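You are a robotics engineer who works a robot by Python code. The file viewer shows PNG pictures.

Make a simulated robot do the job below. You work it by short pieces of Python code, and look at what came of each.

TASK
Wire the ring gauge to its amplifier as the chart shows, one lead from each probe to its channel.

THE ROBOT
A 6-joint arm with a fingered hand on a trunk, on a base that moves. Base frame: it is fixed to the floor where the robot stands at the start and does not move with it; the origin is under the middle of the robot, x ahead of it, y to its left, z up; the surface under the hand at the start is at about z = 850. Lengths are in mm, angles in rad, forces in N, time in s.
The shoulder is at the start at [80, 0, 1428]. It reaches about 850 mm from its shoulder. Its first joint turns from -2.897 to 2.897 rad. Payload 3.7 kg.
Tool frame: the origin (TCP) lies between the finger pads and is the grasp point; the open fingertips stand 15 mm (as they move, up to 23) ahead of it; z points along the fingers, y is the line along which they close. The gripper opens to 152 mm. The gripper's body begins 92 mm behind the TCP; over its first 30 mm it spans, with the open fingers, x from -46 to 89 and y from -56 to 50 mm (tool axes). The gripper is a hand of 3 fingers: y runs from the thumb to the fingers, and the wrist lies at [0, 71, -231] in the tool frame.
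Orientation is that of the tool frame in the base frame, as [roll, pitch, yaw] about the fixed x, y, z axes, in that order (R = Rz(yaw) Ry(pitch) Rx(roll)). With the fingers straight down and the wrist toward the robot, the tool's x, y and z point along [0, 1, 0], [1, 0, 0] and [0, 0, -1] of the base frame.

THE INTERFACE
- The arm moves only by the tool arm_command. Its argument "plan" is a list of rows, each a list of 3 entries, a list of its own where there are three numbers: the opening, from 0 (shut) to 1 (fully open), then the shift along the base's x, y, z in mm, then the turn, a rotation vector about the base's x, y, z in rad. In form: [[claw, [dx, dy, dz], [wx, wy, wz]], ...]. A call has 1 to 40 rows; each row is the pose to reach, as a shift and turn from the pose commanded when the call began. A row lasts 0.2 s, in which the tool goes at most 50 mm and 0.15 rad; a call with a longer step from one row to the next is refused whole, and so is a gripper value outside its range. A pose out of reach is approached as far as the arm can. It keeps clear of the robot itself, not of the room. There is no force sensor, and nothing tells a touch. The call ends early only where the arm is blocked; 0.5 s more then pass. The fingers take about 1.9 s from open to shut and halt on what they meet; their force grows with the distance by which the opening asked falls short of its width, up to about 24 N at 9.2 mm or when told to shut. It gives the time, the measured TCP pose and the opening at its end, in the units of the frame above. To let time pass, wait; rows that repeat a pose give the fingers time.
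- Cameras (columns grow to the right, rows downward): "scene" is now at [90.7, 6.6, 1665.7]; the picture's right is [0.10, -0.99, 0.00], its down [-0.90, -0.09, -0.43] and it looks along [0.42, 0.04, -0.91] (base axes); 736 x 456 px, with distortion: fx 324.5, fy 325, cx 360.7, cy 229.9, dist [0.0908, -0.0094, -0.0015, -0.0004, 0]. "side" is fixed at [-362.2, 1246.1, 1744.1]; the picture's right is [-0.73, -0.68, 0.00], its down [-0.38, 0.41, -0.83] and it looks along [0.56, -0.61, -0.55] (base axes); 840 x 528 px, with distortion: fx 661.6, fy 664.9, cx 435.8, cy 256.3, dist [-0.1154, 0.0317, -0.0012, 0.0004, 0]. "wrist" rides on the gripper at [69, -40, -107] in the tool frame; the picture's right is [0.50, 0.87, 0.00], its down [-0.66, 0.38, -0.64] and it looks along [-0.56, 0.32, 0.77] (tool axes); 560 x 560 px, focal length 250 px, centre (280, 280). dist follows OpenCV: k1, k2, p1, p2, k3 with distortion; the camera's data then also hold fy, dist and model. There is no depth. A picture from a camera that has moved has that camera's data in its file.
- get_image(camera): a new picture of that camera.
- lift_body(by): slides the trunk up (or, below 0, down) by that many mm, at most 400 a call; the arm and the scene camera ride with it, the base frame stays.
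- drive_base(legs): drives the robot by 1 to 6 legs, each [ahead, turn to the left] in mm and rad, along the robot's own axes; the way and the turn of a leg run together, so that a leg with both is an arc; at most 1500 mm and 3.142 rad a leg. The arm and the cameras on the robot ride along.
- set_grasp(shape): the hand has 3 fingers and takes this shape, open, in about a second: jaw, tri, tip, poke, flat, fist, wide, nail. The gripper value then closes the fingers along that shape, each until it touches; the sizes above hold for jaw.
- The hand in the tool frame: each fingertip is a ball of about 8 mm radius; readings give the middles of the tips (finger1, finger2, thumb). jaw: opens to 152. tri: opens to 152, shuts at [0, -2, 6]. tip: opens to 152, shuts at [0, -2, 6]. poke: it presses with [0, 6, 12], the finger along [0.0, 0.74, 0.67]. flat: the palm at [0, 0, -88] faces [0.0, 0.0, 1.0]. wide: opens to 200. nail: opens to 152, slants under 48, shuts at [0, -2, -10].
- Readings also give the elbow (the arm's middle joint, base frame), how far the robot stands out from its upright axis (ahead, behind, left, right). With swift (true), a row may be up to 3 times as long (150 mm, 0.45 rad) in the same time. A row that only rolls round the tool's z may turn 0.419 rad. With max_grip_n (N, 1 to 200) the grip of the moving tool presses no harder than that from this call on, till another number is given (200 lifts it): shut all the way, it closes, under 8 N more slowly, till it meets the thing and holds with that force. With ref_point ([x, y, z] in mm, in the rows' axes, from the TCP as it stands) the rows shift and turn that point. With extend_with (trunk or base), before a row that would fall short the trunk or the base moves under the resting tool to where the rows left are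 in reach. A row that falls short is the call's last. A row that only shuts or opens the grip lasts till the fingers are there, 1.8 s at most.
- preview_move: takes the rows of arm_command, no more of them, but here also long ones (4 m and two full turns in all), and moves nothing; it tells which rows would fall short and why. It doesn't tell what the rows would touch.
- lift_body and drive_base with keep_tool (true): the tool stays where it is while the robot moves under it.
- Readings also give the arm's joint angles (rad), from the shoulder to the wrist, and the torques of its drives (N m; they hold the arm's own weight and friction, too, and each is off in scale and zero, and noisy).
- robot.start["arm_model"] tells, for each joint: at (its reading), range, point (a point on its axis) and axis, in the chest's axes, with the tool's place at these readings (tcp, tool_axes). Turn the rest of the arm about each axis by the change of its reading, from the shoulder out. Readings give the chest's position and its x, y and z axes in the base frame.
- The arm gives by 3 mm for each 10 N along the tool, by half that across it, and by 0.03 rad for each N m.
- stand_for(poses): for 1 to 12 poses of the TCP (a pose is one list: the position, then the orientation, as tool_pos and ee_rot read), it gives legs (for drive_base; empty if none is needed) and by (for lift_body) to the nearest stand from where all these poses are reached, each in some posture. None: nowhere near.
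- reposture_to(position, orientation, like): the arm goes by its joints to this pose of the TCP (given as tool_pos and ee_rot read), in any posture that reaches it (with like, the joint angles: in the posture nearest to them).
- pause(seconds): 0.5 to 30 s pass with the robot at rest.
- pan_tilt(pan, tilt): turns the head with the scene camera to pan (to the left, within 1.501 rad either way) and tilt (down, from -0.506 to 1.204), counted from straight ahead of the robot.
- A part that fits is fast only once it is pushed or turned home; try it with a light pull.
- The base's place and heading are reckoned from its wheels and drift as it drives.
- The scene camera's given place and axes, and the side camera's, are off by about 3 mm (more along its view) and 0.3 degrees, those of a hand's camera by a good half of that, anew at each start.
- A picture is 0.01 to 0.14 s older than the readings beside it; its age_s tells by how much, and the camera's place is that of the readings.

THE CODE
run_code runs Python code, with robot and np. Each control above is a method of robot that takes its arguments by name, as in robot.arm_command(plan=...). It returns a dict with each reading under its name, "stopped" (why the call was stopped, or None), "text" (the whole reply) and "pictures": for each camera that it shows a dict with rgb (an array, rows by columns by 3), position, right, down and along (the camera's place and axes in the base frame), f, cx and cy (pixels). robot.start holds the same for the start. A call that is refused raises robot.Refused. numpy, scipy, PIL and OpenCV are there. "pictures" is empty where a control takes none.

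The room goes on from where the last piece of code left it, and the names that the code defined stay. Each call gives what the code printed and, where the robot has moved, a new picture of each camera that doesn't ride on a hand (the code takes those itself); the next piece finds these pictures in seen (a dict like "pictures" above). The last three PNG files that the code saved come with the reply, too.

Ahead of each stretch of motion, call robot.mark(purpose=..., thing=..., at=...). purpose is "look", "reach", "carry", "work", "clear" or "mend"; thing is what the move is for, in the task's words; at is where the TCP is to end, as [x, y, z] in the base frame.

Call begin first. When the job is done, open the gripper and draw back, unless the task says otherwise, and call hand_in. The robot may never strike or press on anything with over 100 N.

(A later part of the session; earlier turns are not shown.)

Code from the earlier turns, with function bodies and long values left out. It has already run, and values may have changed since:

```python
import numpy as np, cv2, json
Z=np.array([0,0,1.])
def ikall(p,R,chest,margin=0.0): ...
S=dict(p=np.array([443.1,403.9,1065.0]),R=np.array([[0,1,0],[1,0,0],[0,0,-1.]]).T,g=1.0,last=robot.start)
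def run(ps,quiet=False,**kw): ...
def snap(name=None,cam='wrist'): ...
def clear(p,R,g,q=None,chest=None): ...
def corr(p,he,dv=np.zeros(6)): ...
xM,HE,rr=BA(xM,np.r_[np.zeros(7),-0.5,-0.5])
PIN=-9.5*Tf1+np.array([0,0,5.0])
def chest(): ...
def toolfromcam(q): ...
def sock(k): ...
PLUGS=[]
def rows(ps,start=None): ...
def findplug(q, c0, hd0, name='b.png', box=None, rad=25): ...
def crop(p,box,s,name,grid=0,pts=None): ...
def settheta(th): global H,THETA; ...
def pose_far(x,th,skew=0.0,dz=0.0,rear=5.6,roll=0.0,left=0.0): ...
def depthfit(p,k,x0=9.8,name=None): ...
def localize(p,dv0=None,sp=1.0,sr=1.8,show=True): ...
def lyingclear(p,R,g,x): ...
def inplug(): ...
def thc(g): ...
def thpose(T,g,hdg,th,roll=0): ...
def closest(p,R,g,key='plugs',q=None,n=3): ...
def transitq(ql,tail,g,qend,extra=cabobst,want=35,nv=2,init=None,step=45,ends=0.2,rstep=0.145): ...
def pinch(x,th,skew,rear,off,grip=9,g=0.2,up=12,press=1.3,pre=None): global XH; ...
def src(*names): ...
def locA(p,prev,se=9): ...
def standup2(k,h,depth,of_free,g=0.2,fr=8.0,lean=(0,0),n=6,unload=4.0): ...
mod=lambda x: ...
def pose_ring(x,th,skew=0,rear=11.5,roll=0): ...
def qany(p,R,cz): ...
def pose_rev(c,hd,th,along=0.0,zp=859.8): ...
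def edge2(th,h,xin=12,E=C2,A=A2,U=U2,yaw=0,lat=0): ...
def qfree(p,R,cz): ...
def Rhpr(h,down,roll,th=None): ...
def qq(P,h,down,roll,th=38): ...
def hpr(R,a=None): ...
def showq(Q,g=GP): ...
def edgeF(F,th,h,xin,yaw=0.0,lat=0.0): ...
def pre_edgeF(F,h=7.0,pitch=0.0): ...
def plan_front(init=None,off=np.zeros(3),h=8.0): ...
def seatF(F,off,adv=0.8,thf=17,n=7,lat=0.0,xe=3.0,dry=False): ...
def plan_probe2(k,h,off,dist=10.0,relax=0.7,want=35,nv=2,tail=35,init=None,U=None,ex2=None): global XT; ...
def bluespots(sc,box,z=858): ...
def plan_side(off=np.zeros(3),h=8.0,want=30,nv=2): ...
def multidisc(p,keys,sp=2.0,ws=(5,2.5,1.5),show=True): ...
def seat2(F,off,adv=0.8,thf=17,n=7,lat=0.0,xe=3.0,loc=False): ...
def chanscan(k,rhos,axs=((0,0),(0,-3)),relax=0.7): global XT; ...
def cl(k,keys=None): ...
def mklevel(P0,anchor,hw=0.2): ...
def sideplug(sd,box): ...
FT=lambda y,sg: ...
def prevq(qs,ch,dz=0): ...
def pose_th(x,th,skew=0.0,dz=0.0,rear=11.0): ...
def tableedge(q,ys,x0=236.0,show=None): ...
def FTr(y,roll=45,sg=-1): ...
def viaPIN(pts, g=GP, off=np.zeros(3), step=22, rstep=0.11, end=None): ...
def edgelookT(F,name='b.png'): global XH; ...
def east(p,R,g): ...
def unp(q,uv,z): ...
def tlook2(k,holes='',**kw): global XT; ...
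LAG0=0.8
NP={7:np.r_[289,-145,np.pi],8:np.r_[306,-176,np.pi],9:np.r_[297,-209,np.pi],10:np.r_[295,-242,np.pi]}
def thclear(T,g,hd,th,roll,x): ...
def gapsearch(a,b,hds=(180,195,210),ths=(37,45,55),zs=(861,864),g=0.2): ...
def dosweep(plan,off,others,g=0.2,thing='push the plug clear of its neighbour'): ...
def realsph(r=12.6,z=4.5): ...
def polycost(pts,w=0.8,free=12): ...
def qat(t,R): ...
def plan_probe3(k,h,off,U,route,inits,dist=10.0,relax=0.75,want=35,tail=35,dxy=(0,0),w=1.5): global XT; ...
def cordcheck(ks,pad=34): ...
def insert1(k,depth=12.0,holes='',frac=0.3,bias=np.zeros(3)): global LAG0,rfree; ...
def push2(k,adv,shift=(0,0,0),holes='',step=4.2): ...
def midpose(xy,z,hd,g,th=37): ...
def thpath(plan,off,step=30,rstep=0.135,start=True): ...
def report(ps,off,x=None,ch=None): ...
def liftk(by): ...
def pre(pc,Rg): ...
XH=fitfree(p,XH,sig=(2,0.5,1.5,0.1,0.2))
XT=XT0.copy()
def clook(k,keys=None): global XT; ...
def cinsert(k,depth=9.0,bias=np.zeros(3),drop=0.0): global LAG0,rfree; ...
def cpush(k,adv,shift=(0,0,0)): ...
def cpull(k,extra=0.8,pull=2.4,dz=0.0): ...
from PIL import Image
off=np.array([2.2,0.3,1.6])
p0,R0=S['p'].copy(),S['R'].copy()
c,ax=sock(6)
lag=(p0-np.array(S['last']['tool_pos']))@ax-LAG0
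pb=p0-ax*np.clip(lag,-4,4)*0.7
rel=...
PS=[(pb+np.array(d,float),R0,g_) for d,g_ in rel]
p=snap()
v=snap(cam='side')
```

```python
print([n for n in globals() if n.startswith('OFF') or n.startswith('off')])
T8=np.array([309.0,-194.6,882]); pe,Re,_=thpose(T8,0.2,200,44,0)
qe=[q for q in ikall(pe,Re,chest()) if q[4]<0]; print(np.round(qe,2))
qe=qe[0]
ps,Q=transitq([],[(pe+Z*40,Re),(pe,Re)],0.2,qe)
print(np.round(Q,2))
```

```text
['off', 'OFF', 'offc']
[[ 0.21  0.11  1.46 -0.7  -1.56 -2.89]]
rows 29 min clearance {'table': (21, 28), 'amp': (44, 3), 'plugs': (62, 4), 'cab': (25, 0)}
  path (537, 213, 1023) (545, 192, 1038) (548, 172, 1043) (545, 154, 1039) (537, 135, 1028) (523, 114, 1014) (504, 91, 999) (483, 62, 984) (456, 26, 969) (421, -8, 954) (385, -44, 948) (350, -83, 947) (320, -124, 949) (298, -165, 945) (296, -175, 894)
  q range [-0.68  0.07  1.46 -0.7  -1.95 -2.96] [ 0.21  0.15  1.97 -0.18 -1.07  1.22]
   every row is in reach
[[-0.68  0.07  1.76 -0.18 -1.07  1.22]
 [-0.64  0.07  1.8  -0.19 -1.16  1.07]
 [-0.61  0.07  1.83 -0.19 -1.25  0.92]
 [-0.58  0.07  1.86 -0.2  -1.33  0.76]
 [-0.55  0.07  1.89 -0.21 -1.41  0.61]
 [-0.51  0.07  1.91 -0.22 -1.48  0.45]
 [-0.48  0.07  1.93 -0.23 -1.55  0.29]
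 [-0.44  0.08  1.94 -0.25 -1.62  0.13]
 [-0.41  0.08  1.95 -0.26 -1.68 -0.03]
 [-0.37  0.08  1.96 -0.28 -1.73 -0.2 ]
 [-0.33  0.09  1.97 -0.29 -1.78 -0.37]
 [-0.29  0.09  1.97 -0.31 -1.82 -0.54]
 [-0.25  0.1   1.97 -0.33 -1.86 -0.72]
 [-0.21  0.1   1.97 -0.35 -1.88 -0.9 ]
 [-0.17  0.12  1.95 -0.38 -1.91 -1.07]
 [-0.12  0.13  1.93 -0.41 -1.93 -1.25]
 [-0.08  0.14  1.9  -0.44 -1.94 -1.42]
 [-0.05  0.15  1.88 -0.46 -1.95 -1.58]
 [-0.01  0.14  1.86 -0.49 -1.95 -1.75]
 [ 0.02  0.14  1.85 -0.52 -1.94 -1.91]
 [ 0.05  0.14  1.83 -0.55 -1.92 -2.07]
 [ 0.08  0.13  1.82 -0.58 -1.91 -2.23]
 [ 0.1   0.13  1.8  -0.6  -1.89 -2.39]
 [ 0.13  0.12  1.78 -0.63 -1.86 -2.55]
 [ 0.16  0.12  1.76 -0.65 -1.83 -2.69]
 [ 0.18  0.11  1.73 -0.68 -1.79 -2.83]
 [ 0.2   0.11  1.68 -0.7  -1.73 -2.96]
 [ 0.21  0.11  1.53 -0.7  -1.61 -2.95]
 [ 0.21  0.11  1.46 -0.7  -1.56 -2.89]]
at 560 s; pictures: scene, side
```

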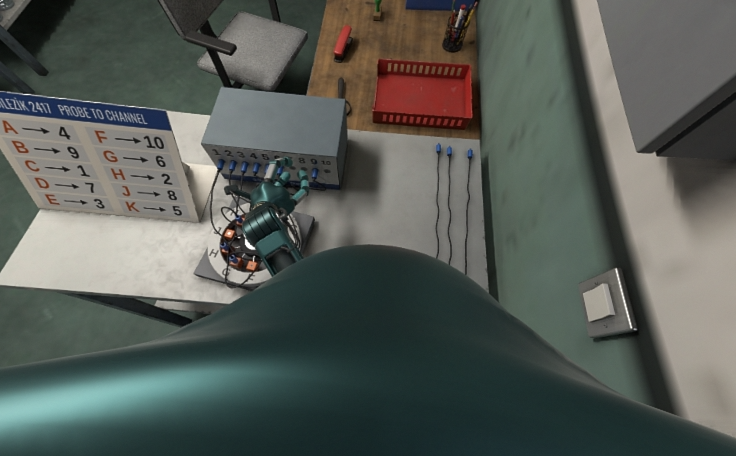

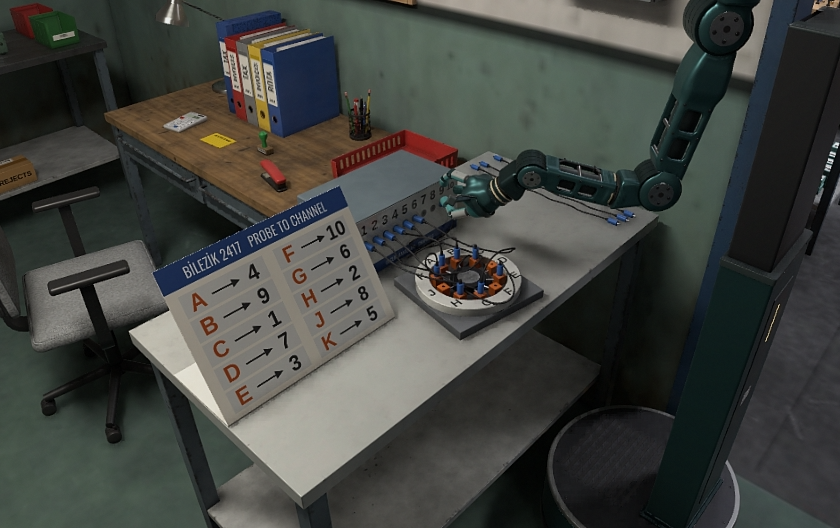

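```python
for hd in (185,195):
  for x in (290,294,298,302,306,310):
    best=max((min(thclear((x,y,862),0.2,hd,44,0,NP[8]),thclear((x,y,862),0.2,hd,44,0,NP[9])),y) for y in np.arange(-200,-188,0.5))
    print(hd,x,np.round(best,1), round(clear(*thpose(np.array([x,best[1],862]),0.2,hd,44,0))['table'],1))
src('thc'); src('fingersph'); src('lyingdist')
```

```text
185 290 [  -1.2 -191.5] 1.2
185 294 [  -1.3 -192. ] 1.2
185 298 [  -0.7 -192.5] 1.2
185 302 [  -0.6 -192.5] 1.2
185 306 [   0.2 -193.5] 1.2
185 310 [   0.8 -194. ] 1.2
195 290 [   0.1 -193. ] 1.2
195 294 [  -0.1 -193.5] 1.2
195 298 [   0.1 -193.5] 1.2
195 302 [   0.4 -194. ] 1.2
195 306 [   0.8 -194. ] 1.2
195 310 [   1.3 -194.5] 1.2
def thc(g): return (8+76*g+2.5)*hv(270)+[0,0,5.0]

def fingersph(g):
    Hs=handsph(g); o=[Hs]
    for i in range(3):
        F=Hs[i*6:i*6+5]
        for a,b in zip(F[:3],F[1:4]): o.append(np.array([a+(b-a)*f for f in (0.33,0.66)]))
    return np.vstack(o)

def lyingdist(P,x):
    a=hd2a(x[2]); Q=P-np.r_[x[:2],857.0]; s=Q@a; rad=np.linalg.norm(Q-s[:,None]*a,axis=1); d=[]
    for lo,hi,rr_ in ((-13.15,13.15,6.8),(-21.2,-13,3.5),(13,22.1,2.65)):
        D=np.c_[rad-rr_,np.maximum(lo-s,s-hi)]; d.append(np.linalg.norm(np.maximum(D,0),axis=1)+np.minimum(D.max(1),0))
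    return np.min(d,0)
at 560 s; pictures: none, as the robot has not moved
```

```python
T8=np.array([305.0,-194.0,882]); pe,Re,_=thpose(T8,0.2,195,44,0)
qe=[q for q in ikall(pe,Re,chest()) if q[4]<0][0]
ps,Q=transitq([],[(pe+[3,4,32],Re),(pe,Re)],0.2,qe)
robot.mark(purpose='reach',thing='plug of the lead for probe D',at=pe.tolist())
r=run(ps)
p=snap(); q=corr(p,HE); cam=toolfromcam(q)[0]; print('cam-cmd',cam-S['p'],'reading-cmd',np.array(r['tool_pos'])-S['p'])
X8=findplug(q,NP[8],NP[8][2],'b.png'); X9=findplug(q,NP[9],NP[9][2],'a.png'); X10=findplug(q,NP[10],NP[10][2],None)
Image.fromarray(p['rgb']).resize((1120,1120),Image.LANCZOS).save('c.png')
```

```text
rows 28 min clearance {'table': (21, 27), 'amp': (52, 0), 'plugs': (65, 0), 'cab': (25, 0)}
  path (534, 212, 1023) (533, 186, 1038) (529, 165, 1044) (521, 145, 1040) (508, 125, 1029) (489, 104, 1012) (465, 81, 994) (442, 49, 975) (418, 13, 957) (390, -18, 946) (363, -52, 943) (338, -90, 944) (316, -131, 945) (295, -172, 914)
  q range [-0.68 -0.01  1.43 -0.71 -1.94 -2.89] [ 0.23  0.14  2.09 -0.18 -1.07  1.22]
   every row is in reach
t 566.0 tcp [ 296.5 -174.   893.4] err [ 2.41 -0.12 -1.32] rot mrad [ 1.88  5.21 -3.9 ] gap 30.0 q [ 0.23  0.15  1.41 -0.7  -1.59 -2.83] chest 1451.1 stopped None
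cam-cmd [ 1.01 -0.62 -0.91] reading-cmd [ 2.41 -0.12 -1.32]
  plug [ 305.27 -176.73] hd 179.5 (46, 16) 0.111 | free fit [ 303.99 -175.63  854.48] [177.75  -4.44] sd z 1.5
  plug [ 297.39 -211.19] hd 180.0 (84, 29) 0.11 | free fit [ 297.1  -211.12  856.39] [179.92  -0.03] sd z 0.6
  plug [ 294.58 -243.53] hd 176.3 (117, 23) 0.298 | free fit [ 295.82 -243.3   859.23] [176.69  -4.3 ] sd z 0.5
at 566 s; pictures: scene, side, b.png, a.png, c.png
```

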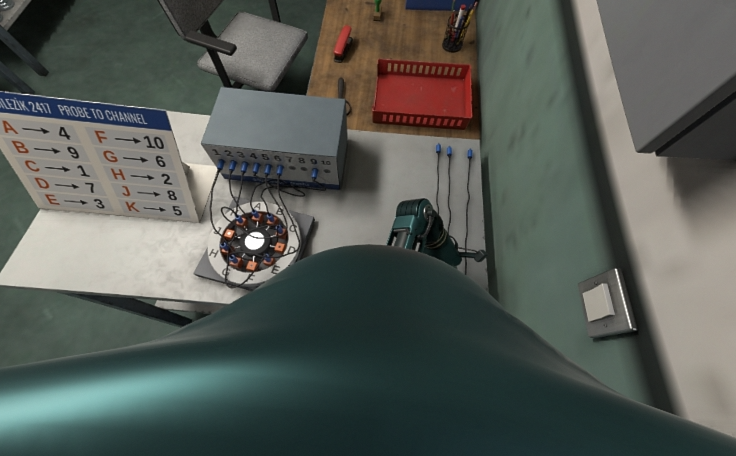

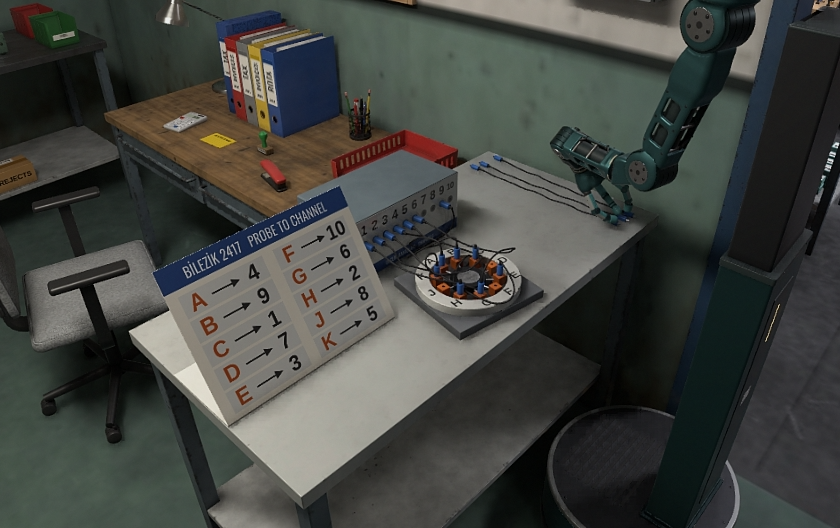

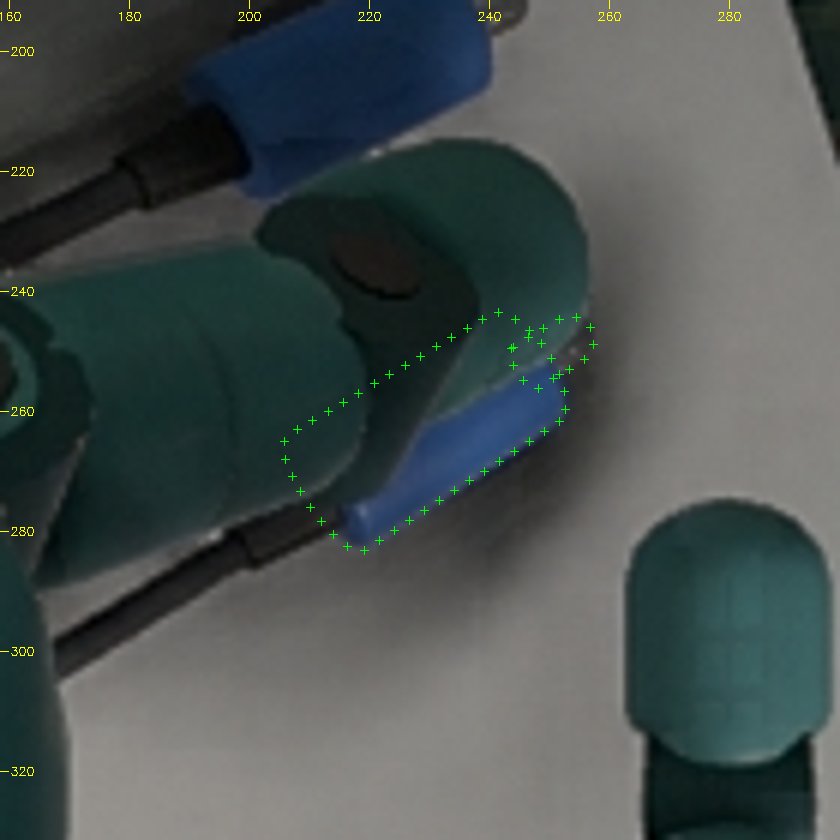

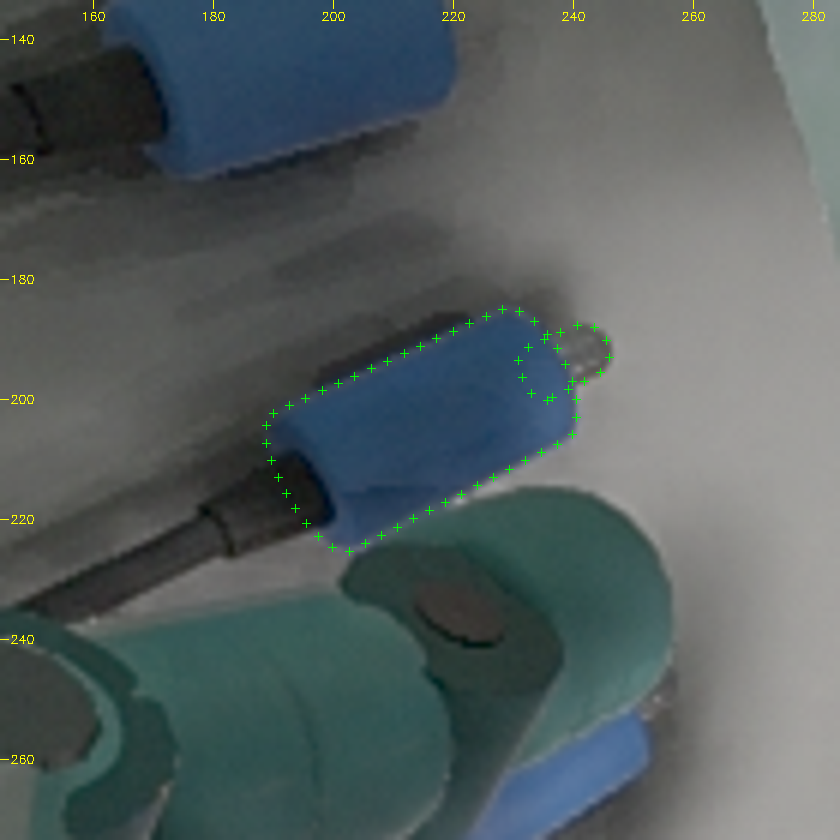

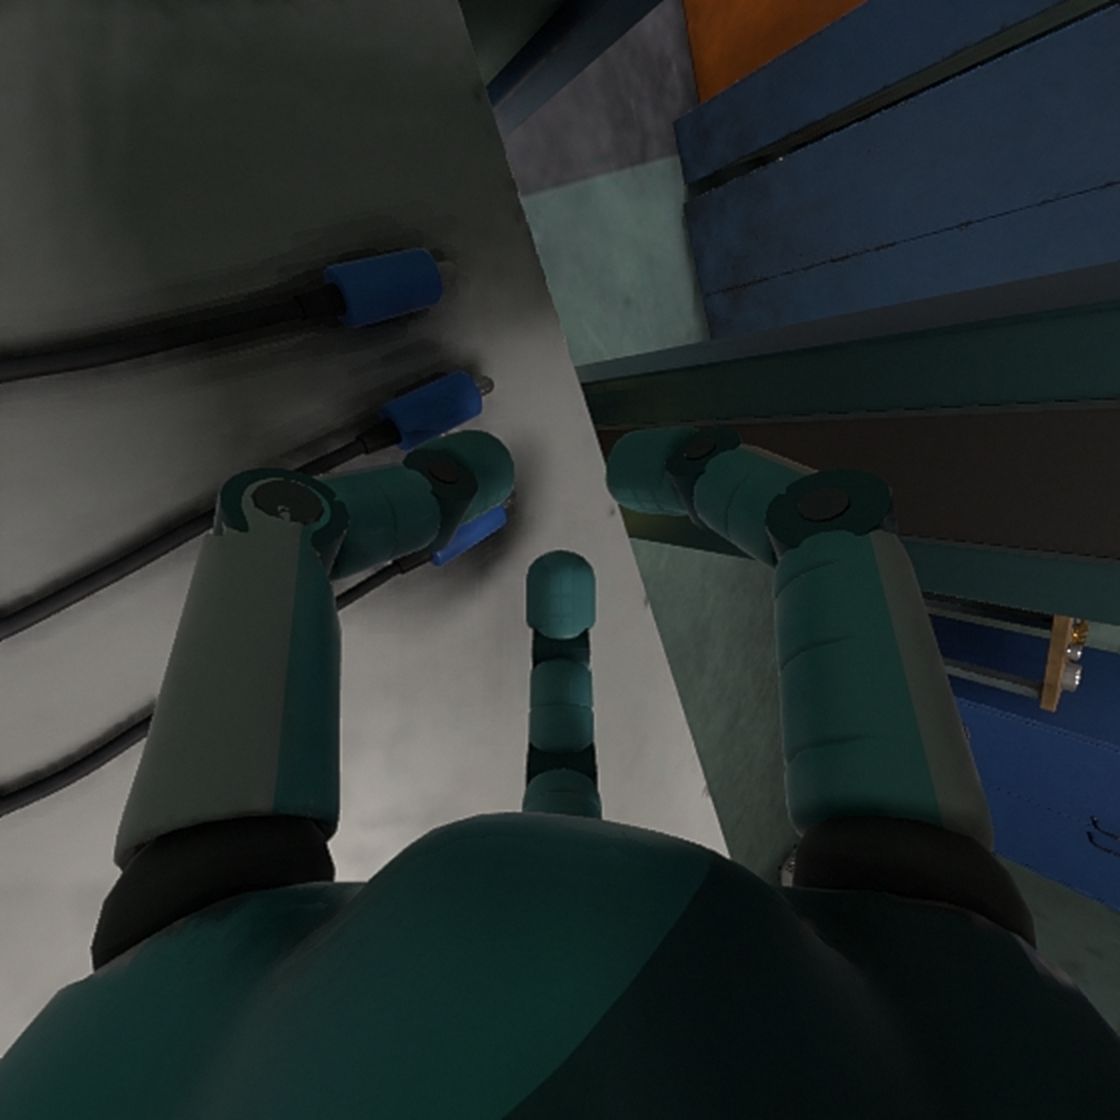

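```python
NP[8],NP[9],NP[10]=X8,X9,X10
off=0.5*(cam-S['p']+np.array(r['tool_pos'])-S['p']); print(off)
settheta(37)
for dy in (0,8,12,16,20,25):
  for hd in (180,170):
    x=X8+[0,dy,0]; x[2]=np.radians(hd); pg,Rg=pose_far(x,37,0,0,9.6)
    print(dy,hd,round(lyingclear(pg,Rg,0.2,X9),1),round(lyingclear(pg,Rg,0.13,X9),1),(pg+Rg@thc(0.2)).round(1),np.round([q for q in ikall(pg,Rg,chest()) if q[4]<0][0][3:],2))
for y in (-195,-194,-193): print(y,[round(thclear((306,y,862),0.2,195,44,0,o),1) for o in (X8,X9)])
```

```text
[ 1.71 -0.37 -1.11]
0 180 -6.8 -3.1 [ 310.8 -199.   857.1] [-0.71 -1.58 -2.55]
0 170 -10.2 -6.6 [ 306.9 -199.6  857.1] [-0.67 -1.59 -2.43]
8 180 -0.4 3.1 [ 310.8 -191.   857.1] [-0.7  -1.59 -2.54]
8 170 -6.0 -1.4 [ 306.9 -191.6  857.1] [-0.66 -1.61 -2.42]
12 180 2.8 6.3 [ 310.8 -187.   857.1] [-0.7  -1.6  -2.54]
12 170 -2.9 1.7 [ 306.9 -187.6  857.1] [-0.66 -1.62 -2.42]
16 180 6.0 9.8 [ 310.8 -183.   857.1] [-0.7  -1.61 -2.53]
16 170 0.6 4.7 [ 306.9 -183.6  857.1] [-0.66 -1.63 -2.41]
20 180 9.4 13.5 [ 310.8 -179.   857.1] [-0.7  -1.62 -2.53]
20 170 4.0 8.1 [ 306.9 -179.6  857.1] [-0.65 -1.64 -2.41]
25 180 13.9 18.0 [ 310.8 -174.   857.1] [-0.69 -1.63 -2.52]
25 170 8.3 12.0 [ 306.9 -174.6  857.1] [-0.65 -1.65 -2.41]
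-195 [np.float64(2.6), np.float64(-0.5)]
-194 [np.float64(1.7), np.float64(0.4)]
-193 [np.float64(0.7), np.float64(1.3)]
at 566 s; pictures: none, as the robot has not moved
```

```python
plan=[((306,-193.4,870),195,44),((306,-193.4,862.2),195,44),((306.5,-187,861.8),192,43),((307,-178,861.8),186,40.5),((307.5,-170,861.8),181,38),((308.5,-173.5,862),180,37)]
ps=dosweep(plan,off,[X8,X9])
r=run(ps,max_grip_n=8)
p=snap(); q=corr(p,HE); cam=toolfromcam(q)[0]; print('cam-cmd',cam-S['p'],'reading-cmd',np.array(r['tool_pos'])-S['p'])
XP=findplug(q,X8+[0,22,0],X8[2],'b.png',rad=10); X9=findplug(q,X9,X9[2],None,rad=6)
crop(p,(130,130,400,400),4,'c.png',20)
```

```text
(306, -193.4, 870) [np.float64(4.8), np.float64(5.4)] 9.2 [-0.7  -1.55 -2.8 ]
(306, -193.4, 862.2) [np.float64(1.2), np.float64(1.0)] 1.4 [-0.7  -1.53 -2.78]
(306.5, -187, 861.8) [np.float64(-5.0), np.float64(6.5)] 1.0 [-0.7  -1.56 -2.73]
(307, -178, 861.8) [np.float64(-11.3), np.float64(13.3)] 1.0 [-0.7  -1.62 -2.64]
(307.5, -170, 861.8) [np.float64(-9.2), np.float64(18.8)] 1.0 [-0.69 -1.66 -2.55]
(308.5, -173.5, 862) [np.float64(-10.3), np.float64(15.9)] 1.2 [-0.69 -1.65 -2.54]
t 567.7 tcp [ 303.2 -151.4  877.1] err [ 0.15 -0.53  0.72] rot mrad [-3.42 -2.93  2.25] gap 30.0 q [ 0.23  0.35  0.97 -0.7  -1.67 -2.55] chest 1451.0 stopped None
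cam-cmd [0.05 0.51 1.32] reading-cmd [ 0.15 -0.53  0.72]
  plug [ 306.18 -157.26] hd 173.0 (57, 25) 0.128 | free fit [ 305.47 -156.51  855.77] [173.42   0.83] sd z 0.8
  plug [ 296.89 -210.64] hd 180.4 (126, 20) 0.208 | free fit [ 298.02 -210.8   858.8 ] [180.15  -2.17] sd z 0.3
at 568 s; pictures: scene, side, b.png, c.png
```

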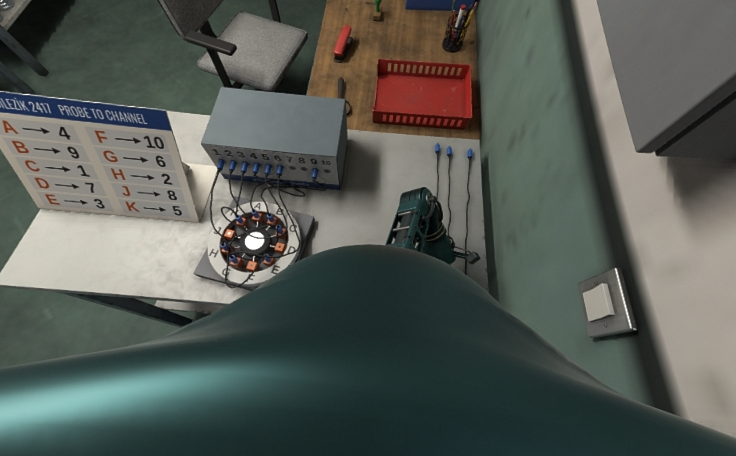

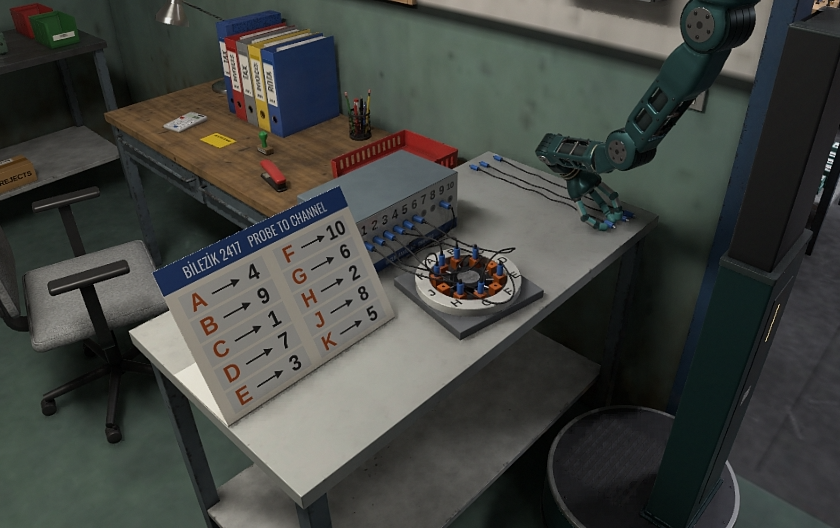

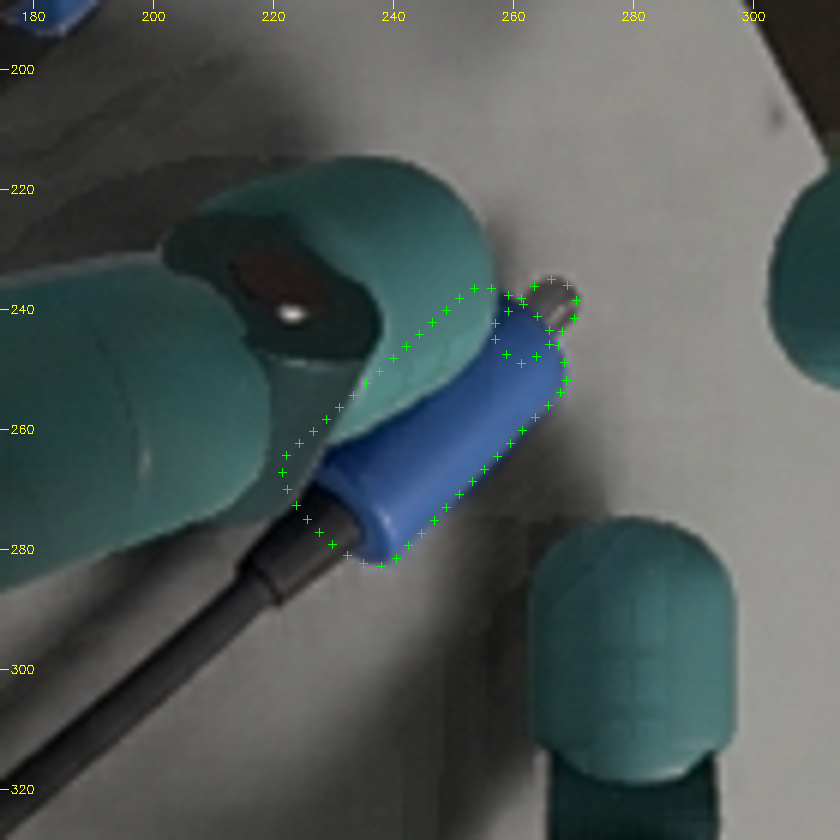

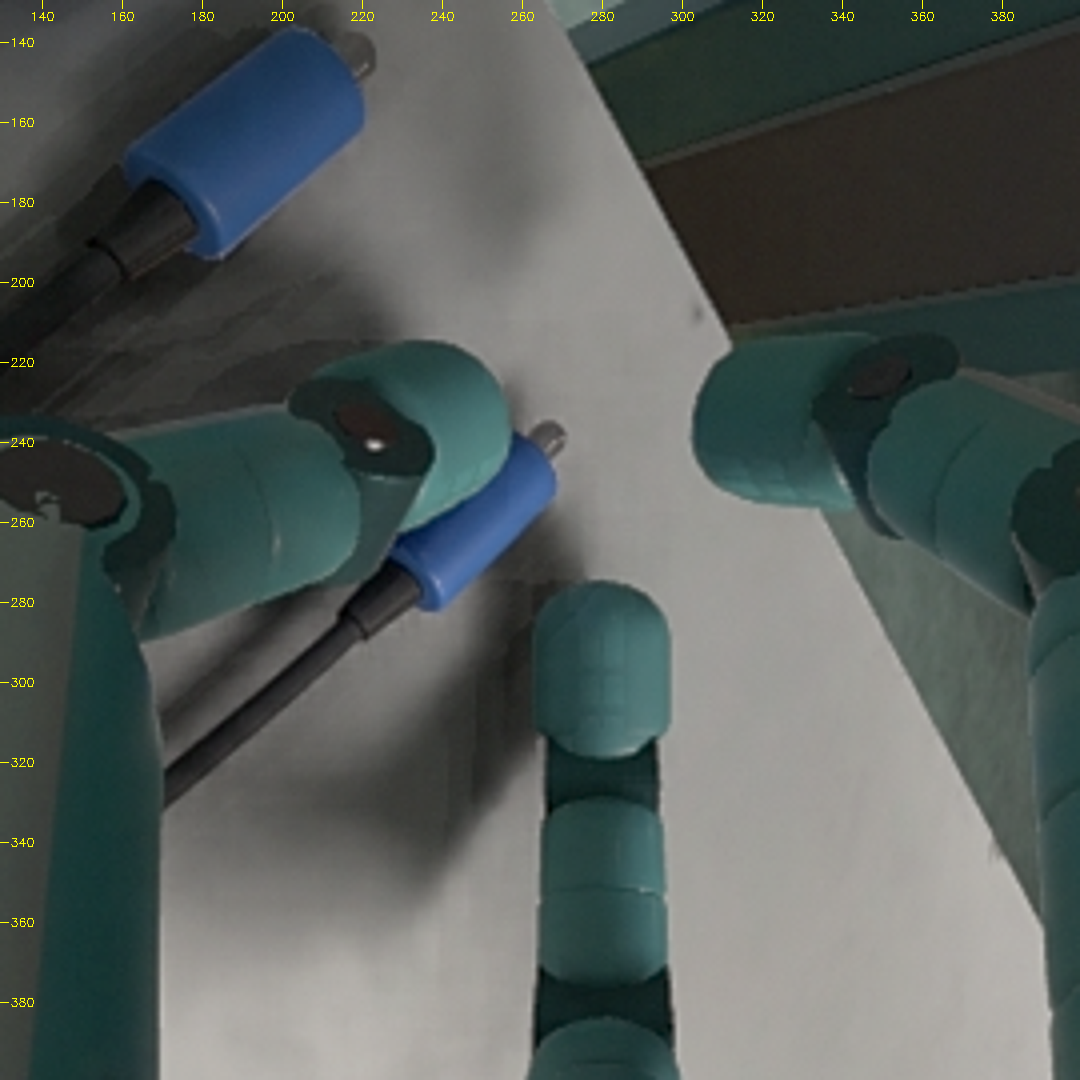

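```python
off=np.array([0.4,0.0,0.7])
pg,Rg=pose_far(XP,37,0,0,9.6); print(round(lyingclear(pg,Rg,0.2,X9),1),pg,S['p'])
pinch(XP+[0,-0.7,0],37,0,9.7,off,grip=8,g=0.2,up=9,press=2.4)
print(XH,np.degrees(XH[3:]))
```

```text
5.0 [ 307.99 -157.49  870.4 ] [ 303.05 -150.87  876.38]
t 570.1 tcp [ 308.1 -157.9  875.9] err [ 0.61  0.28 -0.4 ] rot mrad [-1.44 -0.77 -0.1 ] gap 18.7 q [ 0.29  0.43  0.83 -0.67 -1.66 -2.47] chest 1451.0 stopped None
[[11.1, 5.7, 3.2], [-14.7, 7.5, 5.5], [0.3, -14.9, 4.6]]
  plug [ 3.96 -0.12 -2.29] [-0.77 -1.36] (54, 21) 0.103 | at tip plane: t -12.2 s -0.0 from rear 7.6 tilt to z 35.6
  along, up [4.  2.2]
[ 3.96 -0.12 -2.29 -0.01 -0.02] [-0.77 -1.36]
at 570 s; pictures: scene, side, c.png, b.png
```

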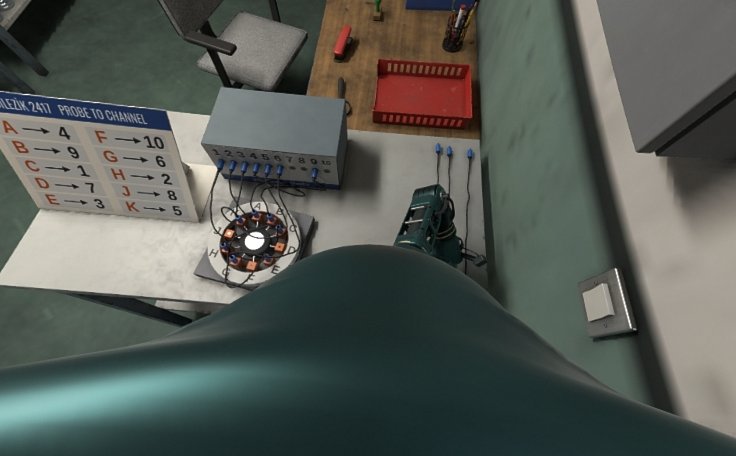

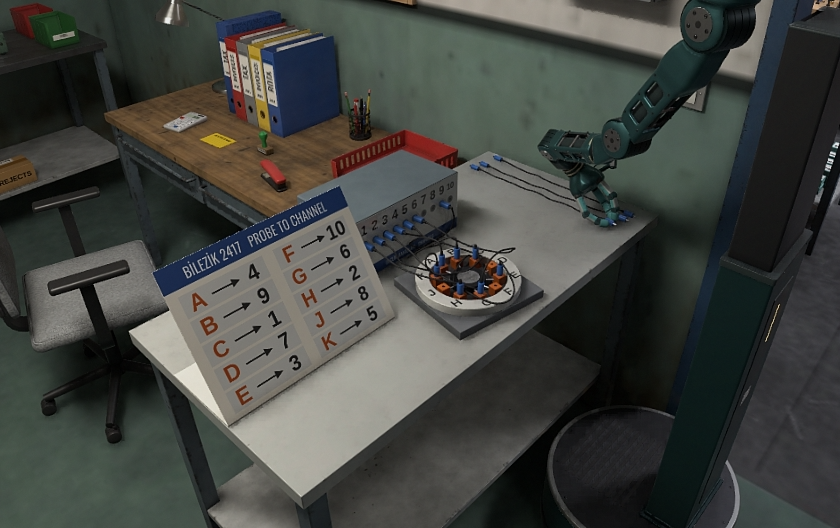

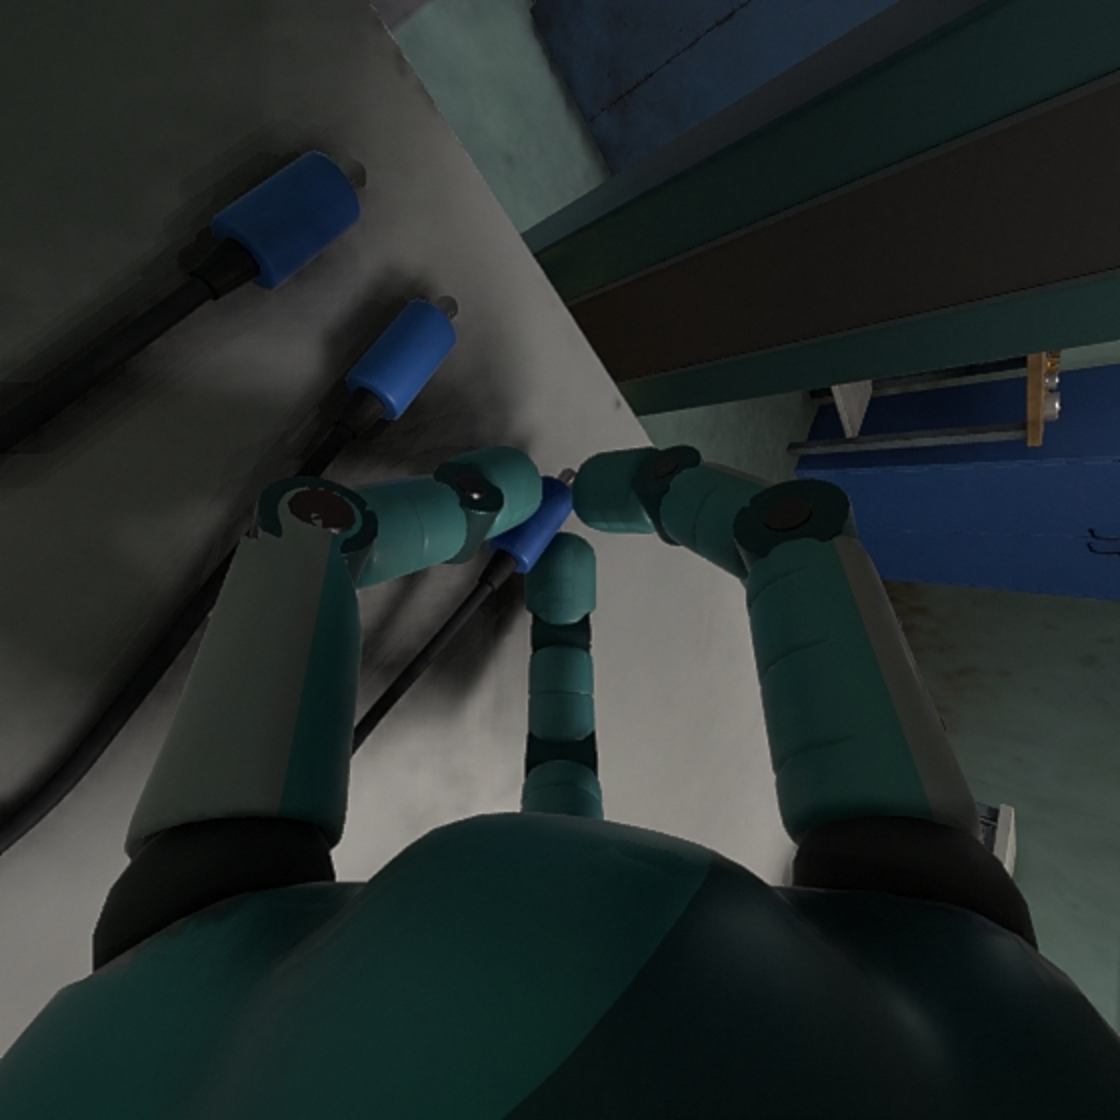

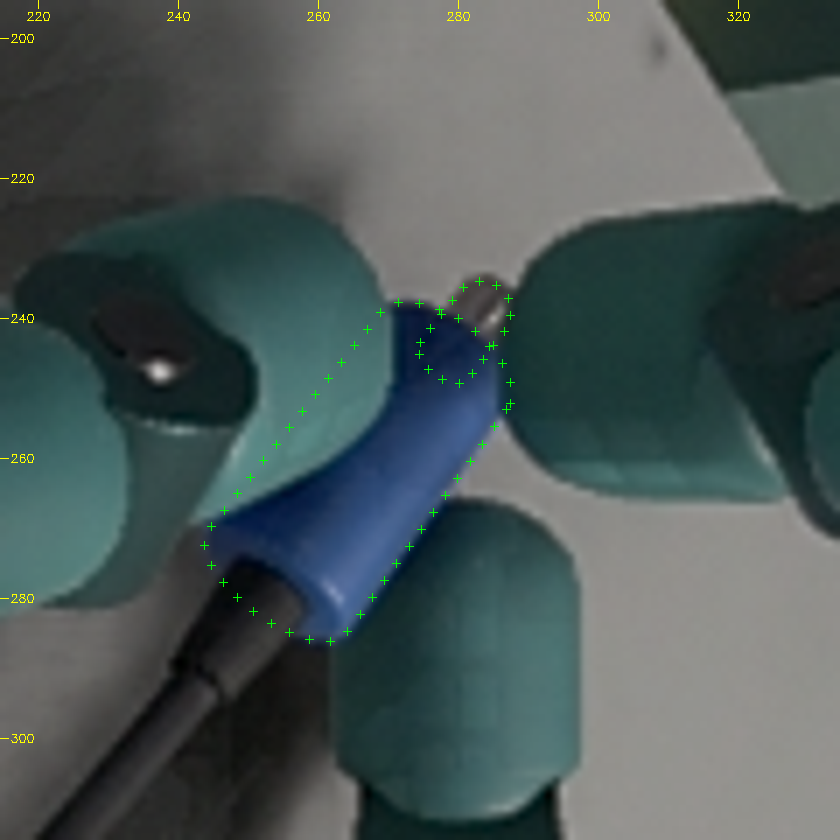

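```python
F3=FTr(-58,45,+1); pe,Re=pre_edgeF(F3,6,0); print(pe,hpr(Re),pe+Re@PIN, hpr(S['R']),S['p']+S['R']@PIN)
ps=viaPIN([((292,-130,880),163,0,8),((272,-99,885),151,0,18),((255,-80,882),135,0,29),((243,-66,878),120,0,35),((233,-54,873),105,0,40)],off=off,end=(pe,Re),rstep=0.125)
report(ps,off); print(robot.preview_move(plan=rows(ps))['text'].split('\n')[0])
```

```text
[218.86 -43.89 868.31] (np.float64(91.5086704451134), np.float64(-0.41947425774382496), np.float64(44.996357959620205)) [226.4  -45.36 860.8 ] (np.float64(172.98594801712974), np.float64(-2.086046687250212e-15), np.float64(3.1101872404409174e-16)) [ 309.2  -158.39  865.7 ]
[ 301. -163.  872.] 170 0.06 {'table': 11.1}  [ 0.9  -0.63 -1.71 -2.49]
[ 291. -148.  878.] 165 0.06 {}  [ 1.01 -0.55 -1.8  -2.5 ]
[ 281. -133.  881.] 160 0.06 {}  [ 1.1  -0.47 -1.86 -2.5 ]
[ 271. -118.  883.] 155 0.06 {}  [ 1.19 -0.38 -1.91 -2.49]
[ 263. -107.  882.] 150 0.06 {}  [ 1.25 -0.3  -1.94 -2.47]
[256. -99. 880.] 144 0.06 {}  [ 1.3  -0.22 -1.95 -2.45]
[249. -92. 878.] 139 0.06 {}  [ 1.34 -0.15 -1.95 -2.43]
[243. -85. 876.] 133 0.06 {'table': 12.7}  [ 1.38 -0.08 -1.95 -2.4 ]
[238. -78. 874.] 126 0.06 {'table': 9.2}  [ 1.43 -0.02 -1.95 -2.36]
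[232. -71. 872.] 120 0.06 {'table': 5.9}  [ 1.47  0.04 -1.94 -2.33]
[228. -64. 870.] 114 0.06 {'table': 7.1}  [ 1.51  0.09 -1.92 -2.3 ]
[223. -58. 867.] 107 0.06 {'table': 8.0}  [ 1.55  0.13 -1.9  -2.27]
[220. -52. 863.] 101 0.06 {'table': 6.8}  [ 1.58  0.18 -1.86 -2.26]
[217. -47. 856.] 95 0.06 {'table': 5.6}  [ 1.59  0.22 -1.81 -2.26]
[216. -44. 853.] 92 0.06 {'table': 5.7}  [ 1.58  0.24 -1.78 -2.26]
every row is in reach
at 570 s; pictures: scene, side
```

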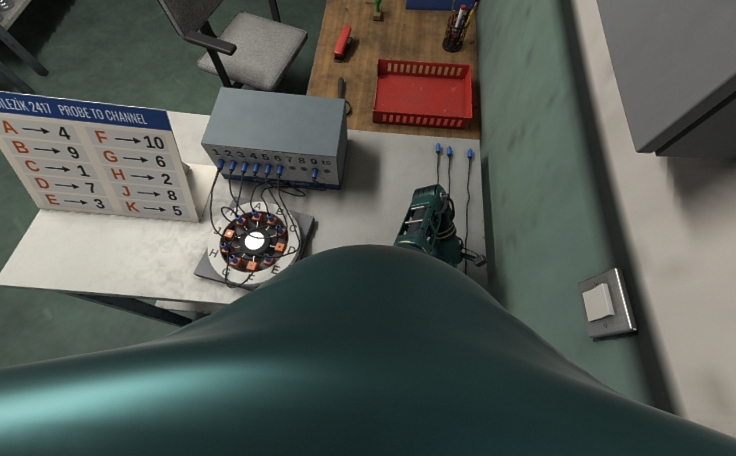

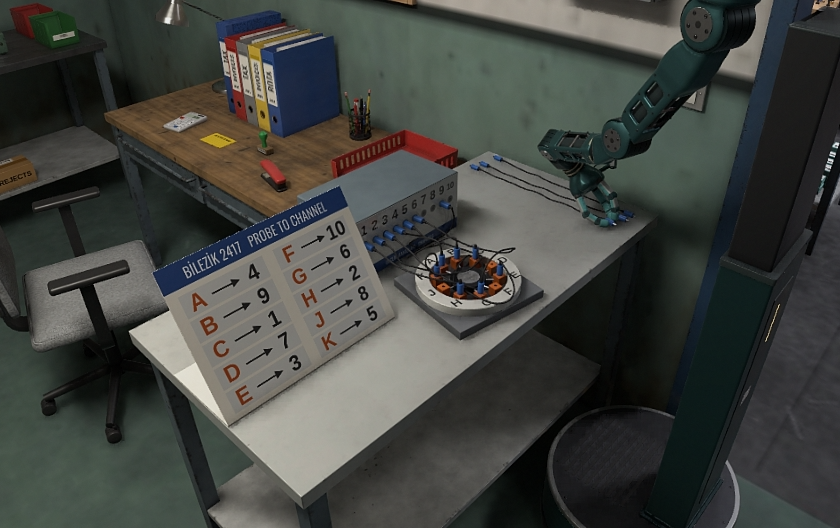

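```python
robot.mark(purpose='carry',thing='plug of the lead for probe D',at=pe.tolist())
r=run(ps); q,offc=edgelookT(F3); print(XH,np.degrees(XH[3:]))
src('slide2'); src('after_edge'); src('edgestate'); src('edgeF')
```

```text
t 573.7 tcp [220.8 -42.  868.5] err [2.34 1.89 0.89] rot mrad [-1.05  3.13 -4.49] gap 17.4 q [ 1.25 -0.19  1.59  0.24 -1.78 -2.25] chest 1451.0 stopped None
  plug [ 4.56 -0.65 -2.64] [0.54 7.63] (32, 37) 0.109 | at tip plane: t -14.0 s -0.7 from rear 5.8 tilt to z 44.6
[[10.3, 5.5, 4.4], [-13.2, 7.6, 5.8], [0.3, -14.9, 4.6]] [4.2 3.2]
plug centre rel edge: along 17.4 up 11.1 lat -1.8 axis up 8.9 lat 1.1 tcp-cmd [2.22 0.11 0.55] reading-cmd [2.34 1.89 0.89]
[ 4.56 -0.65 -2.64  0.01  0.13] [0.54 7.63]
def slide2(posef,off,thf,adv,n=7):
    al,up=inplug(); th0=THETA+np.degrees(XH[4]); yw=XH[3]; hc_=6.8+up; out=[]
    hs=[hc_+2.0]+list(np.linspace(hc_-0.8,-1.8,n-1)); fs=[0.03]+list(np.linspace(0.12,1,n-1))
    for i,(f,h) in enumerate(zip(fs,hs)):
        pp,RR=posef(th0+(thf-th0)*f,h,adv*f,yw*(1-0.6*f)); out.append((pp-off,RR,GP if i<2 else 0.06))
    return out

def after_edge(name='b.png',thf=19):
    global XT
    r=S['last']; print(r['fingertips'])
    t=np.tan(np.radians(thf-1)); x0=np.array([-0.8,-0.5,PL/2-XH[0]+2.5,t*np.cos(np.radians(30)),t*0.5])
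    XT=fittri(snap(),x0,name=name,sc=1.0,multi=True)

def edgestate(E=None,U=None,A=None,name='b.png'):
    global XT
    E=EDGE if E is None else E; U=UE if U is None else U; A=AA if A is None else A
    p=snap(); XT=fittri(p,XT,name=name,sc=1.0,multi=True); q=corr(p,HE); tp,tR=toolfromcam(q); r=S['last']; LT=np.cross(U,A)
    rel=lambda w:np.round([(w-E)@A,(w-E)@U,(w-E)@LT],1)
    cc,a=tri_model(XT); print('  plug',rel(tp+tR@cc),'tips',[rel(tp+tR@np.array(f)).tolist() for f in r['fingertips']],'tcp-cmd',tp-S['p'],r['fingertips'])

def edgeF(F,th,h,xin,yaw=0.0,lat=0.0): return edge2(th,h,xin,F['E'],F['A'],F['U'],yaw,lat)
at 574 s; pictures: scene, side, b.png, a.png
```

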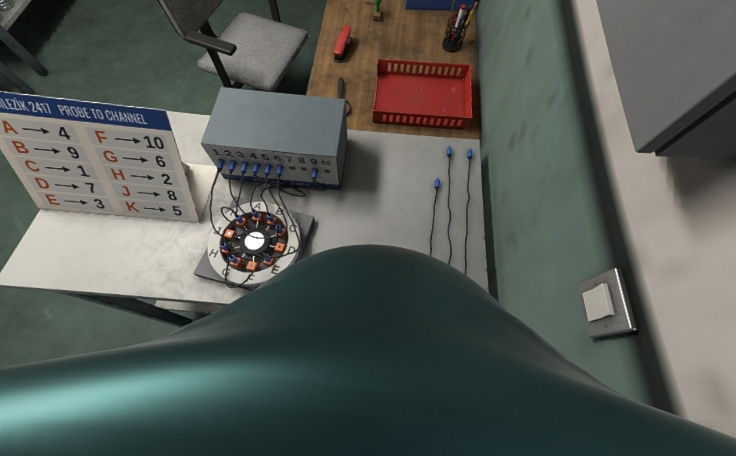

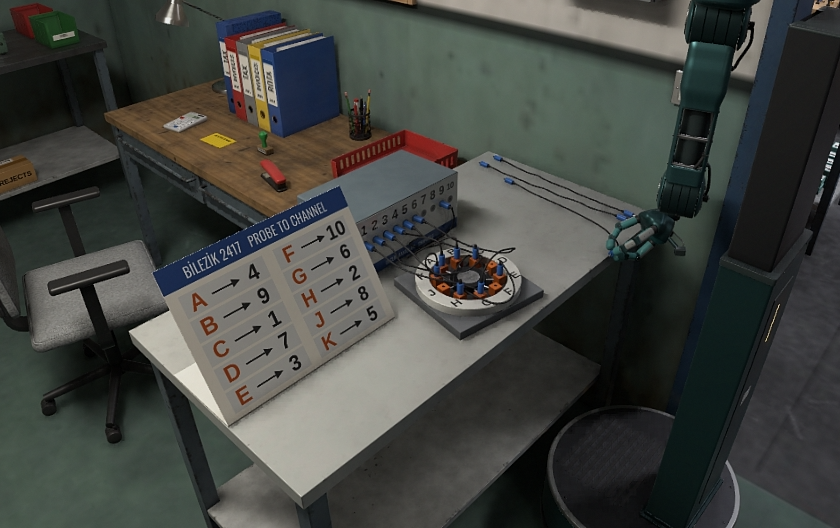

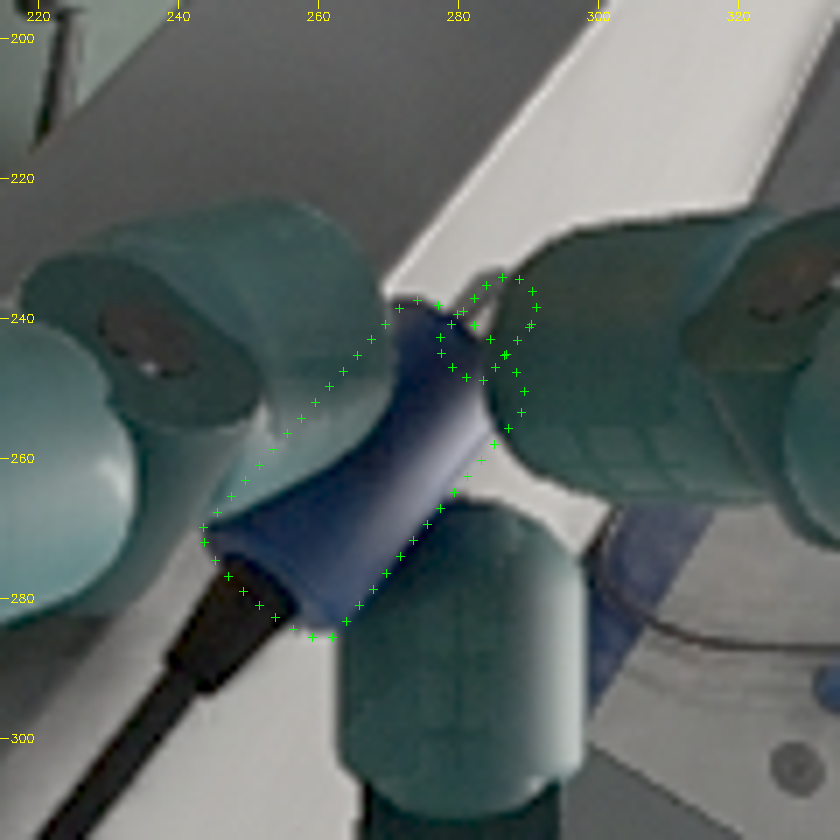

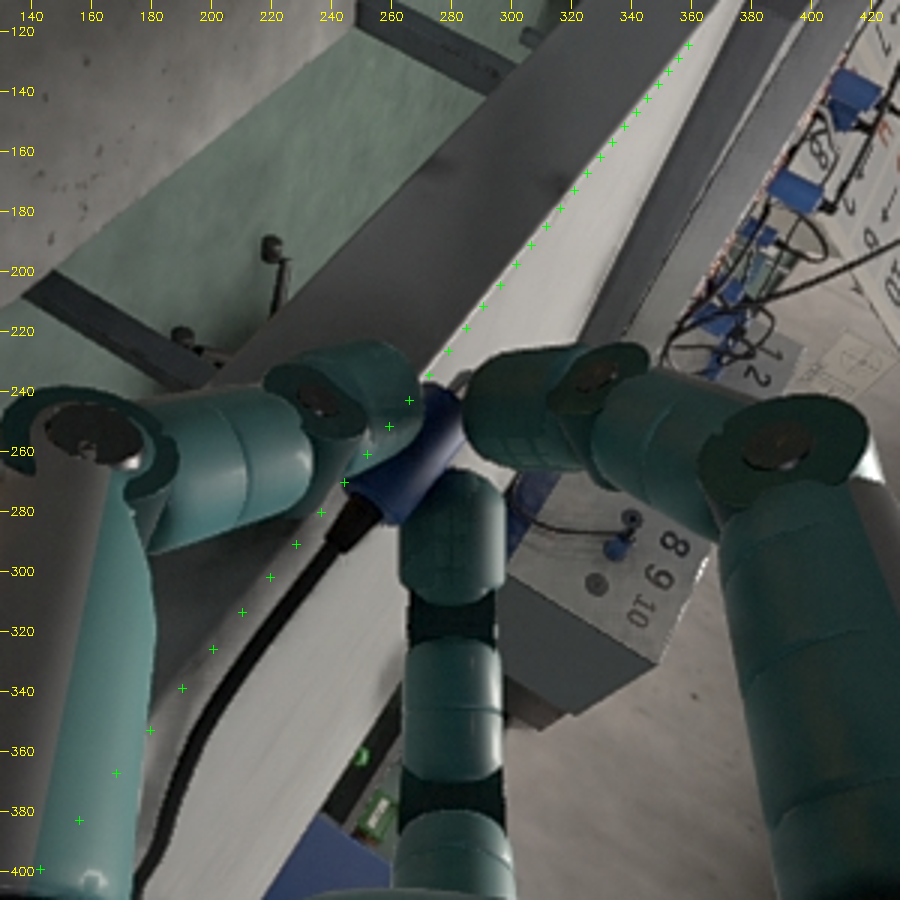

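```python
XH=np.array([4.4,-0.5,-2.7,0.005,np.radians(2.5)]); print(inplug())
off=np.array([2.2,0.8,0.7])
o=seat2(F3,off,adv=0.6,thf=21,n=7,lat=0.3)
print(XT)
```

```text
(np.float64(4.278039829073768), np.float64(2.8893555026784945))
t 574.6 tcp [221.6 -44.6 861.7] err [ 0.78  0.48 -1.37] rot mrad [ 5.49  1.45 -4.43] gap 17.8 q [ 1.26 -0.2   1.57  0.24 -1.76 -2.24] chest 1451.1 stopped None
  off [2.2 0.8 0.7] -> [ 0.68  0.28 -0.75] use [ 1.    0.8  -0.47]
t 576.2 tcp [228.9 -48.5 856. ] err [-0.62 -0.91 -0.72] rot mrad [ 2.1  -3.2  -0.52] gap 16.3 q [ 1.16  0.03  1.17  0.27 -1.78 -2.35] chest 1450.3 stopped None
[[12.0, 6.8, 5.1], [-13.2, 7.6, 5.8], [-0.1, -14.0, 4.9]]
  tripod centre [-1.37 -1.08] (tips [-0.83  0.34] ) from rear 11.7 tilt to f1 16.4 side 4.4 tip [ 5.3   0.68 27.55] [22, 24, 7] mad 0.20 score 37 rim res -0.82
  tripod centre [-1.33 -1.02] (tips [-0.83  0.34] ) from rear 11.7 tilt to f1 16.4 side 3.8 tip [ 5.21  0.97 27.57] [23, 26, 3] mad 0.16 score 39 rim res 0.05
  plug [15.8  6.8  0.6] tips [[20.0, 21.3, 0.4], [12.9, 1.1, -12.9], [12.4, 1.8, 12.3]] tcp-cmd [-0.03 -0.1   0.53] [[12.0, 6.8, 5.1], [-13.2, 7.6, 5.8], [-0.1, -14.0, 4.9]]
[-1.33 -1.02 11.72  0.29  0.09]
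at 576 s; pictures: scene, side, b.png
```

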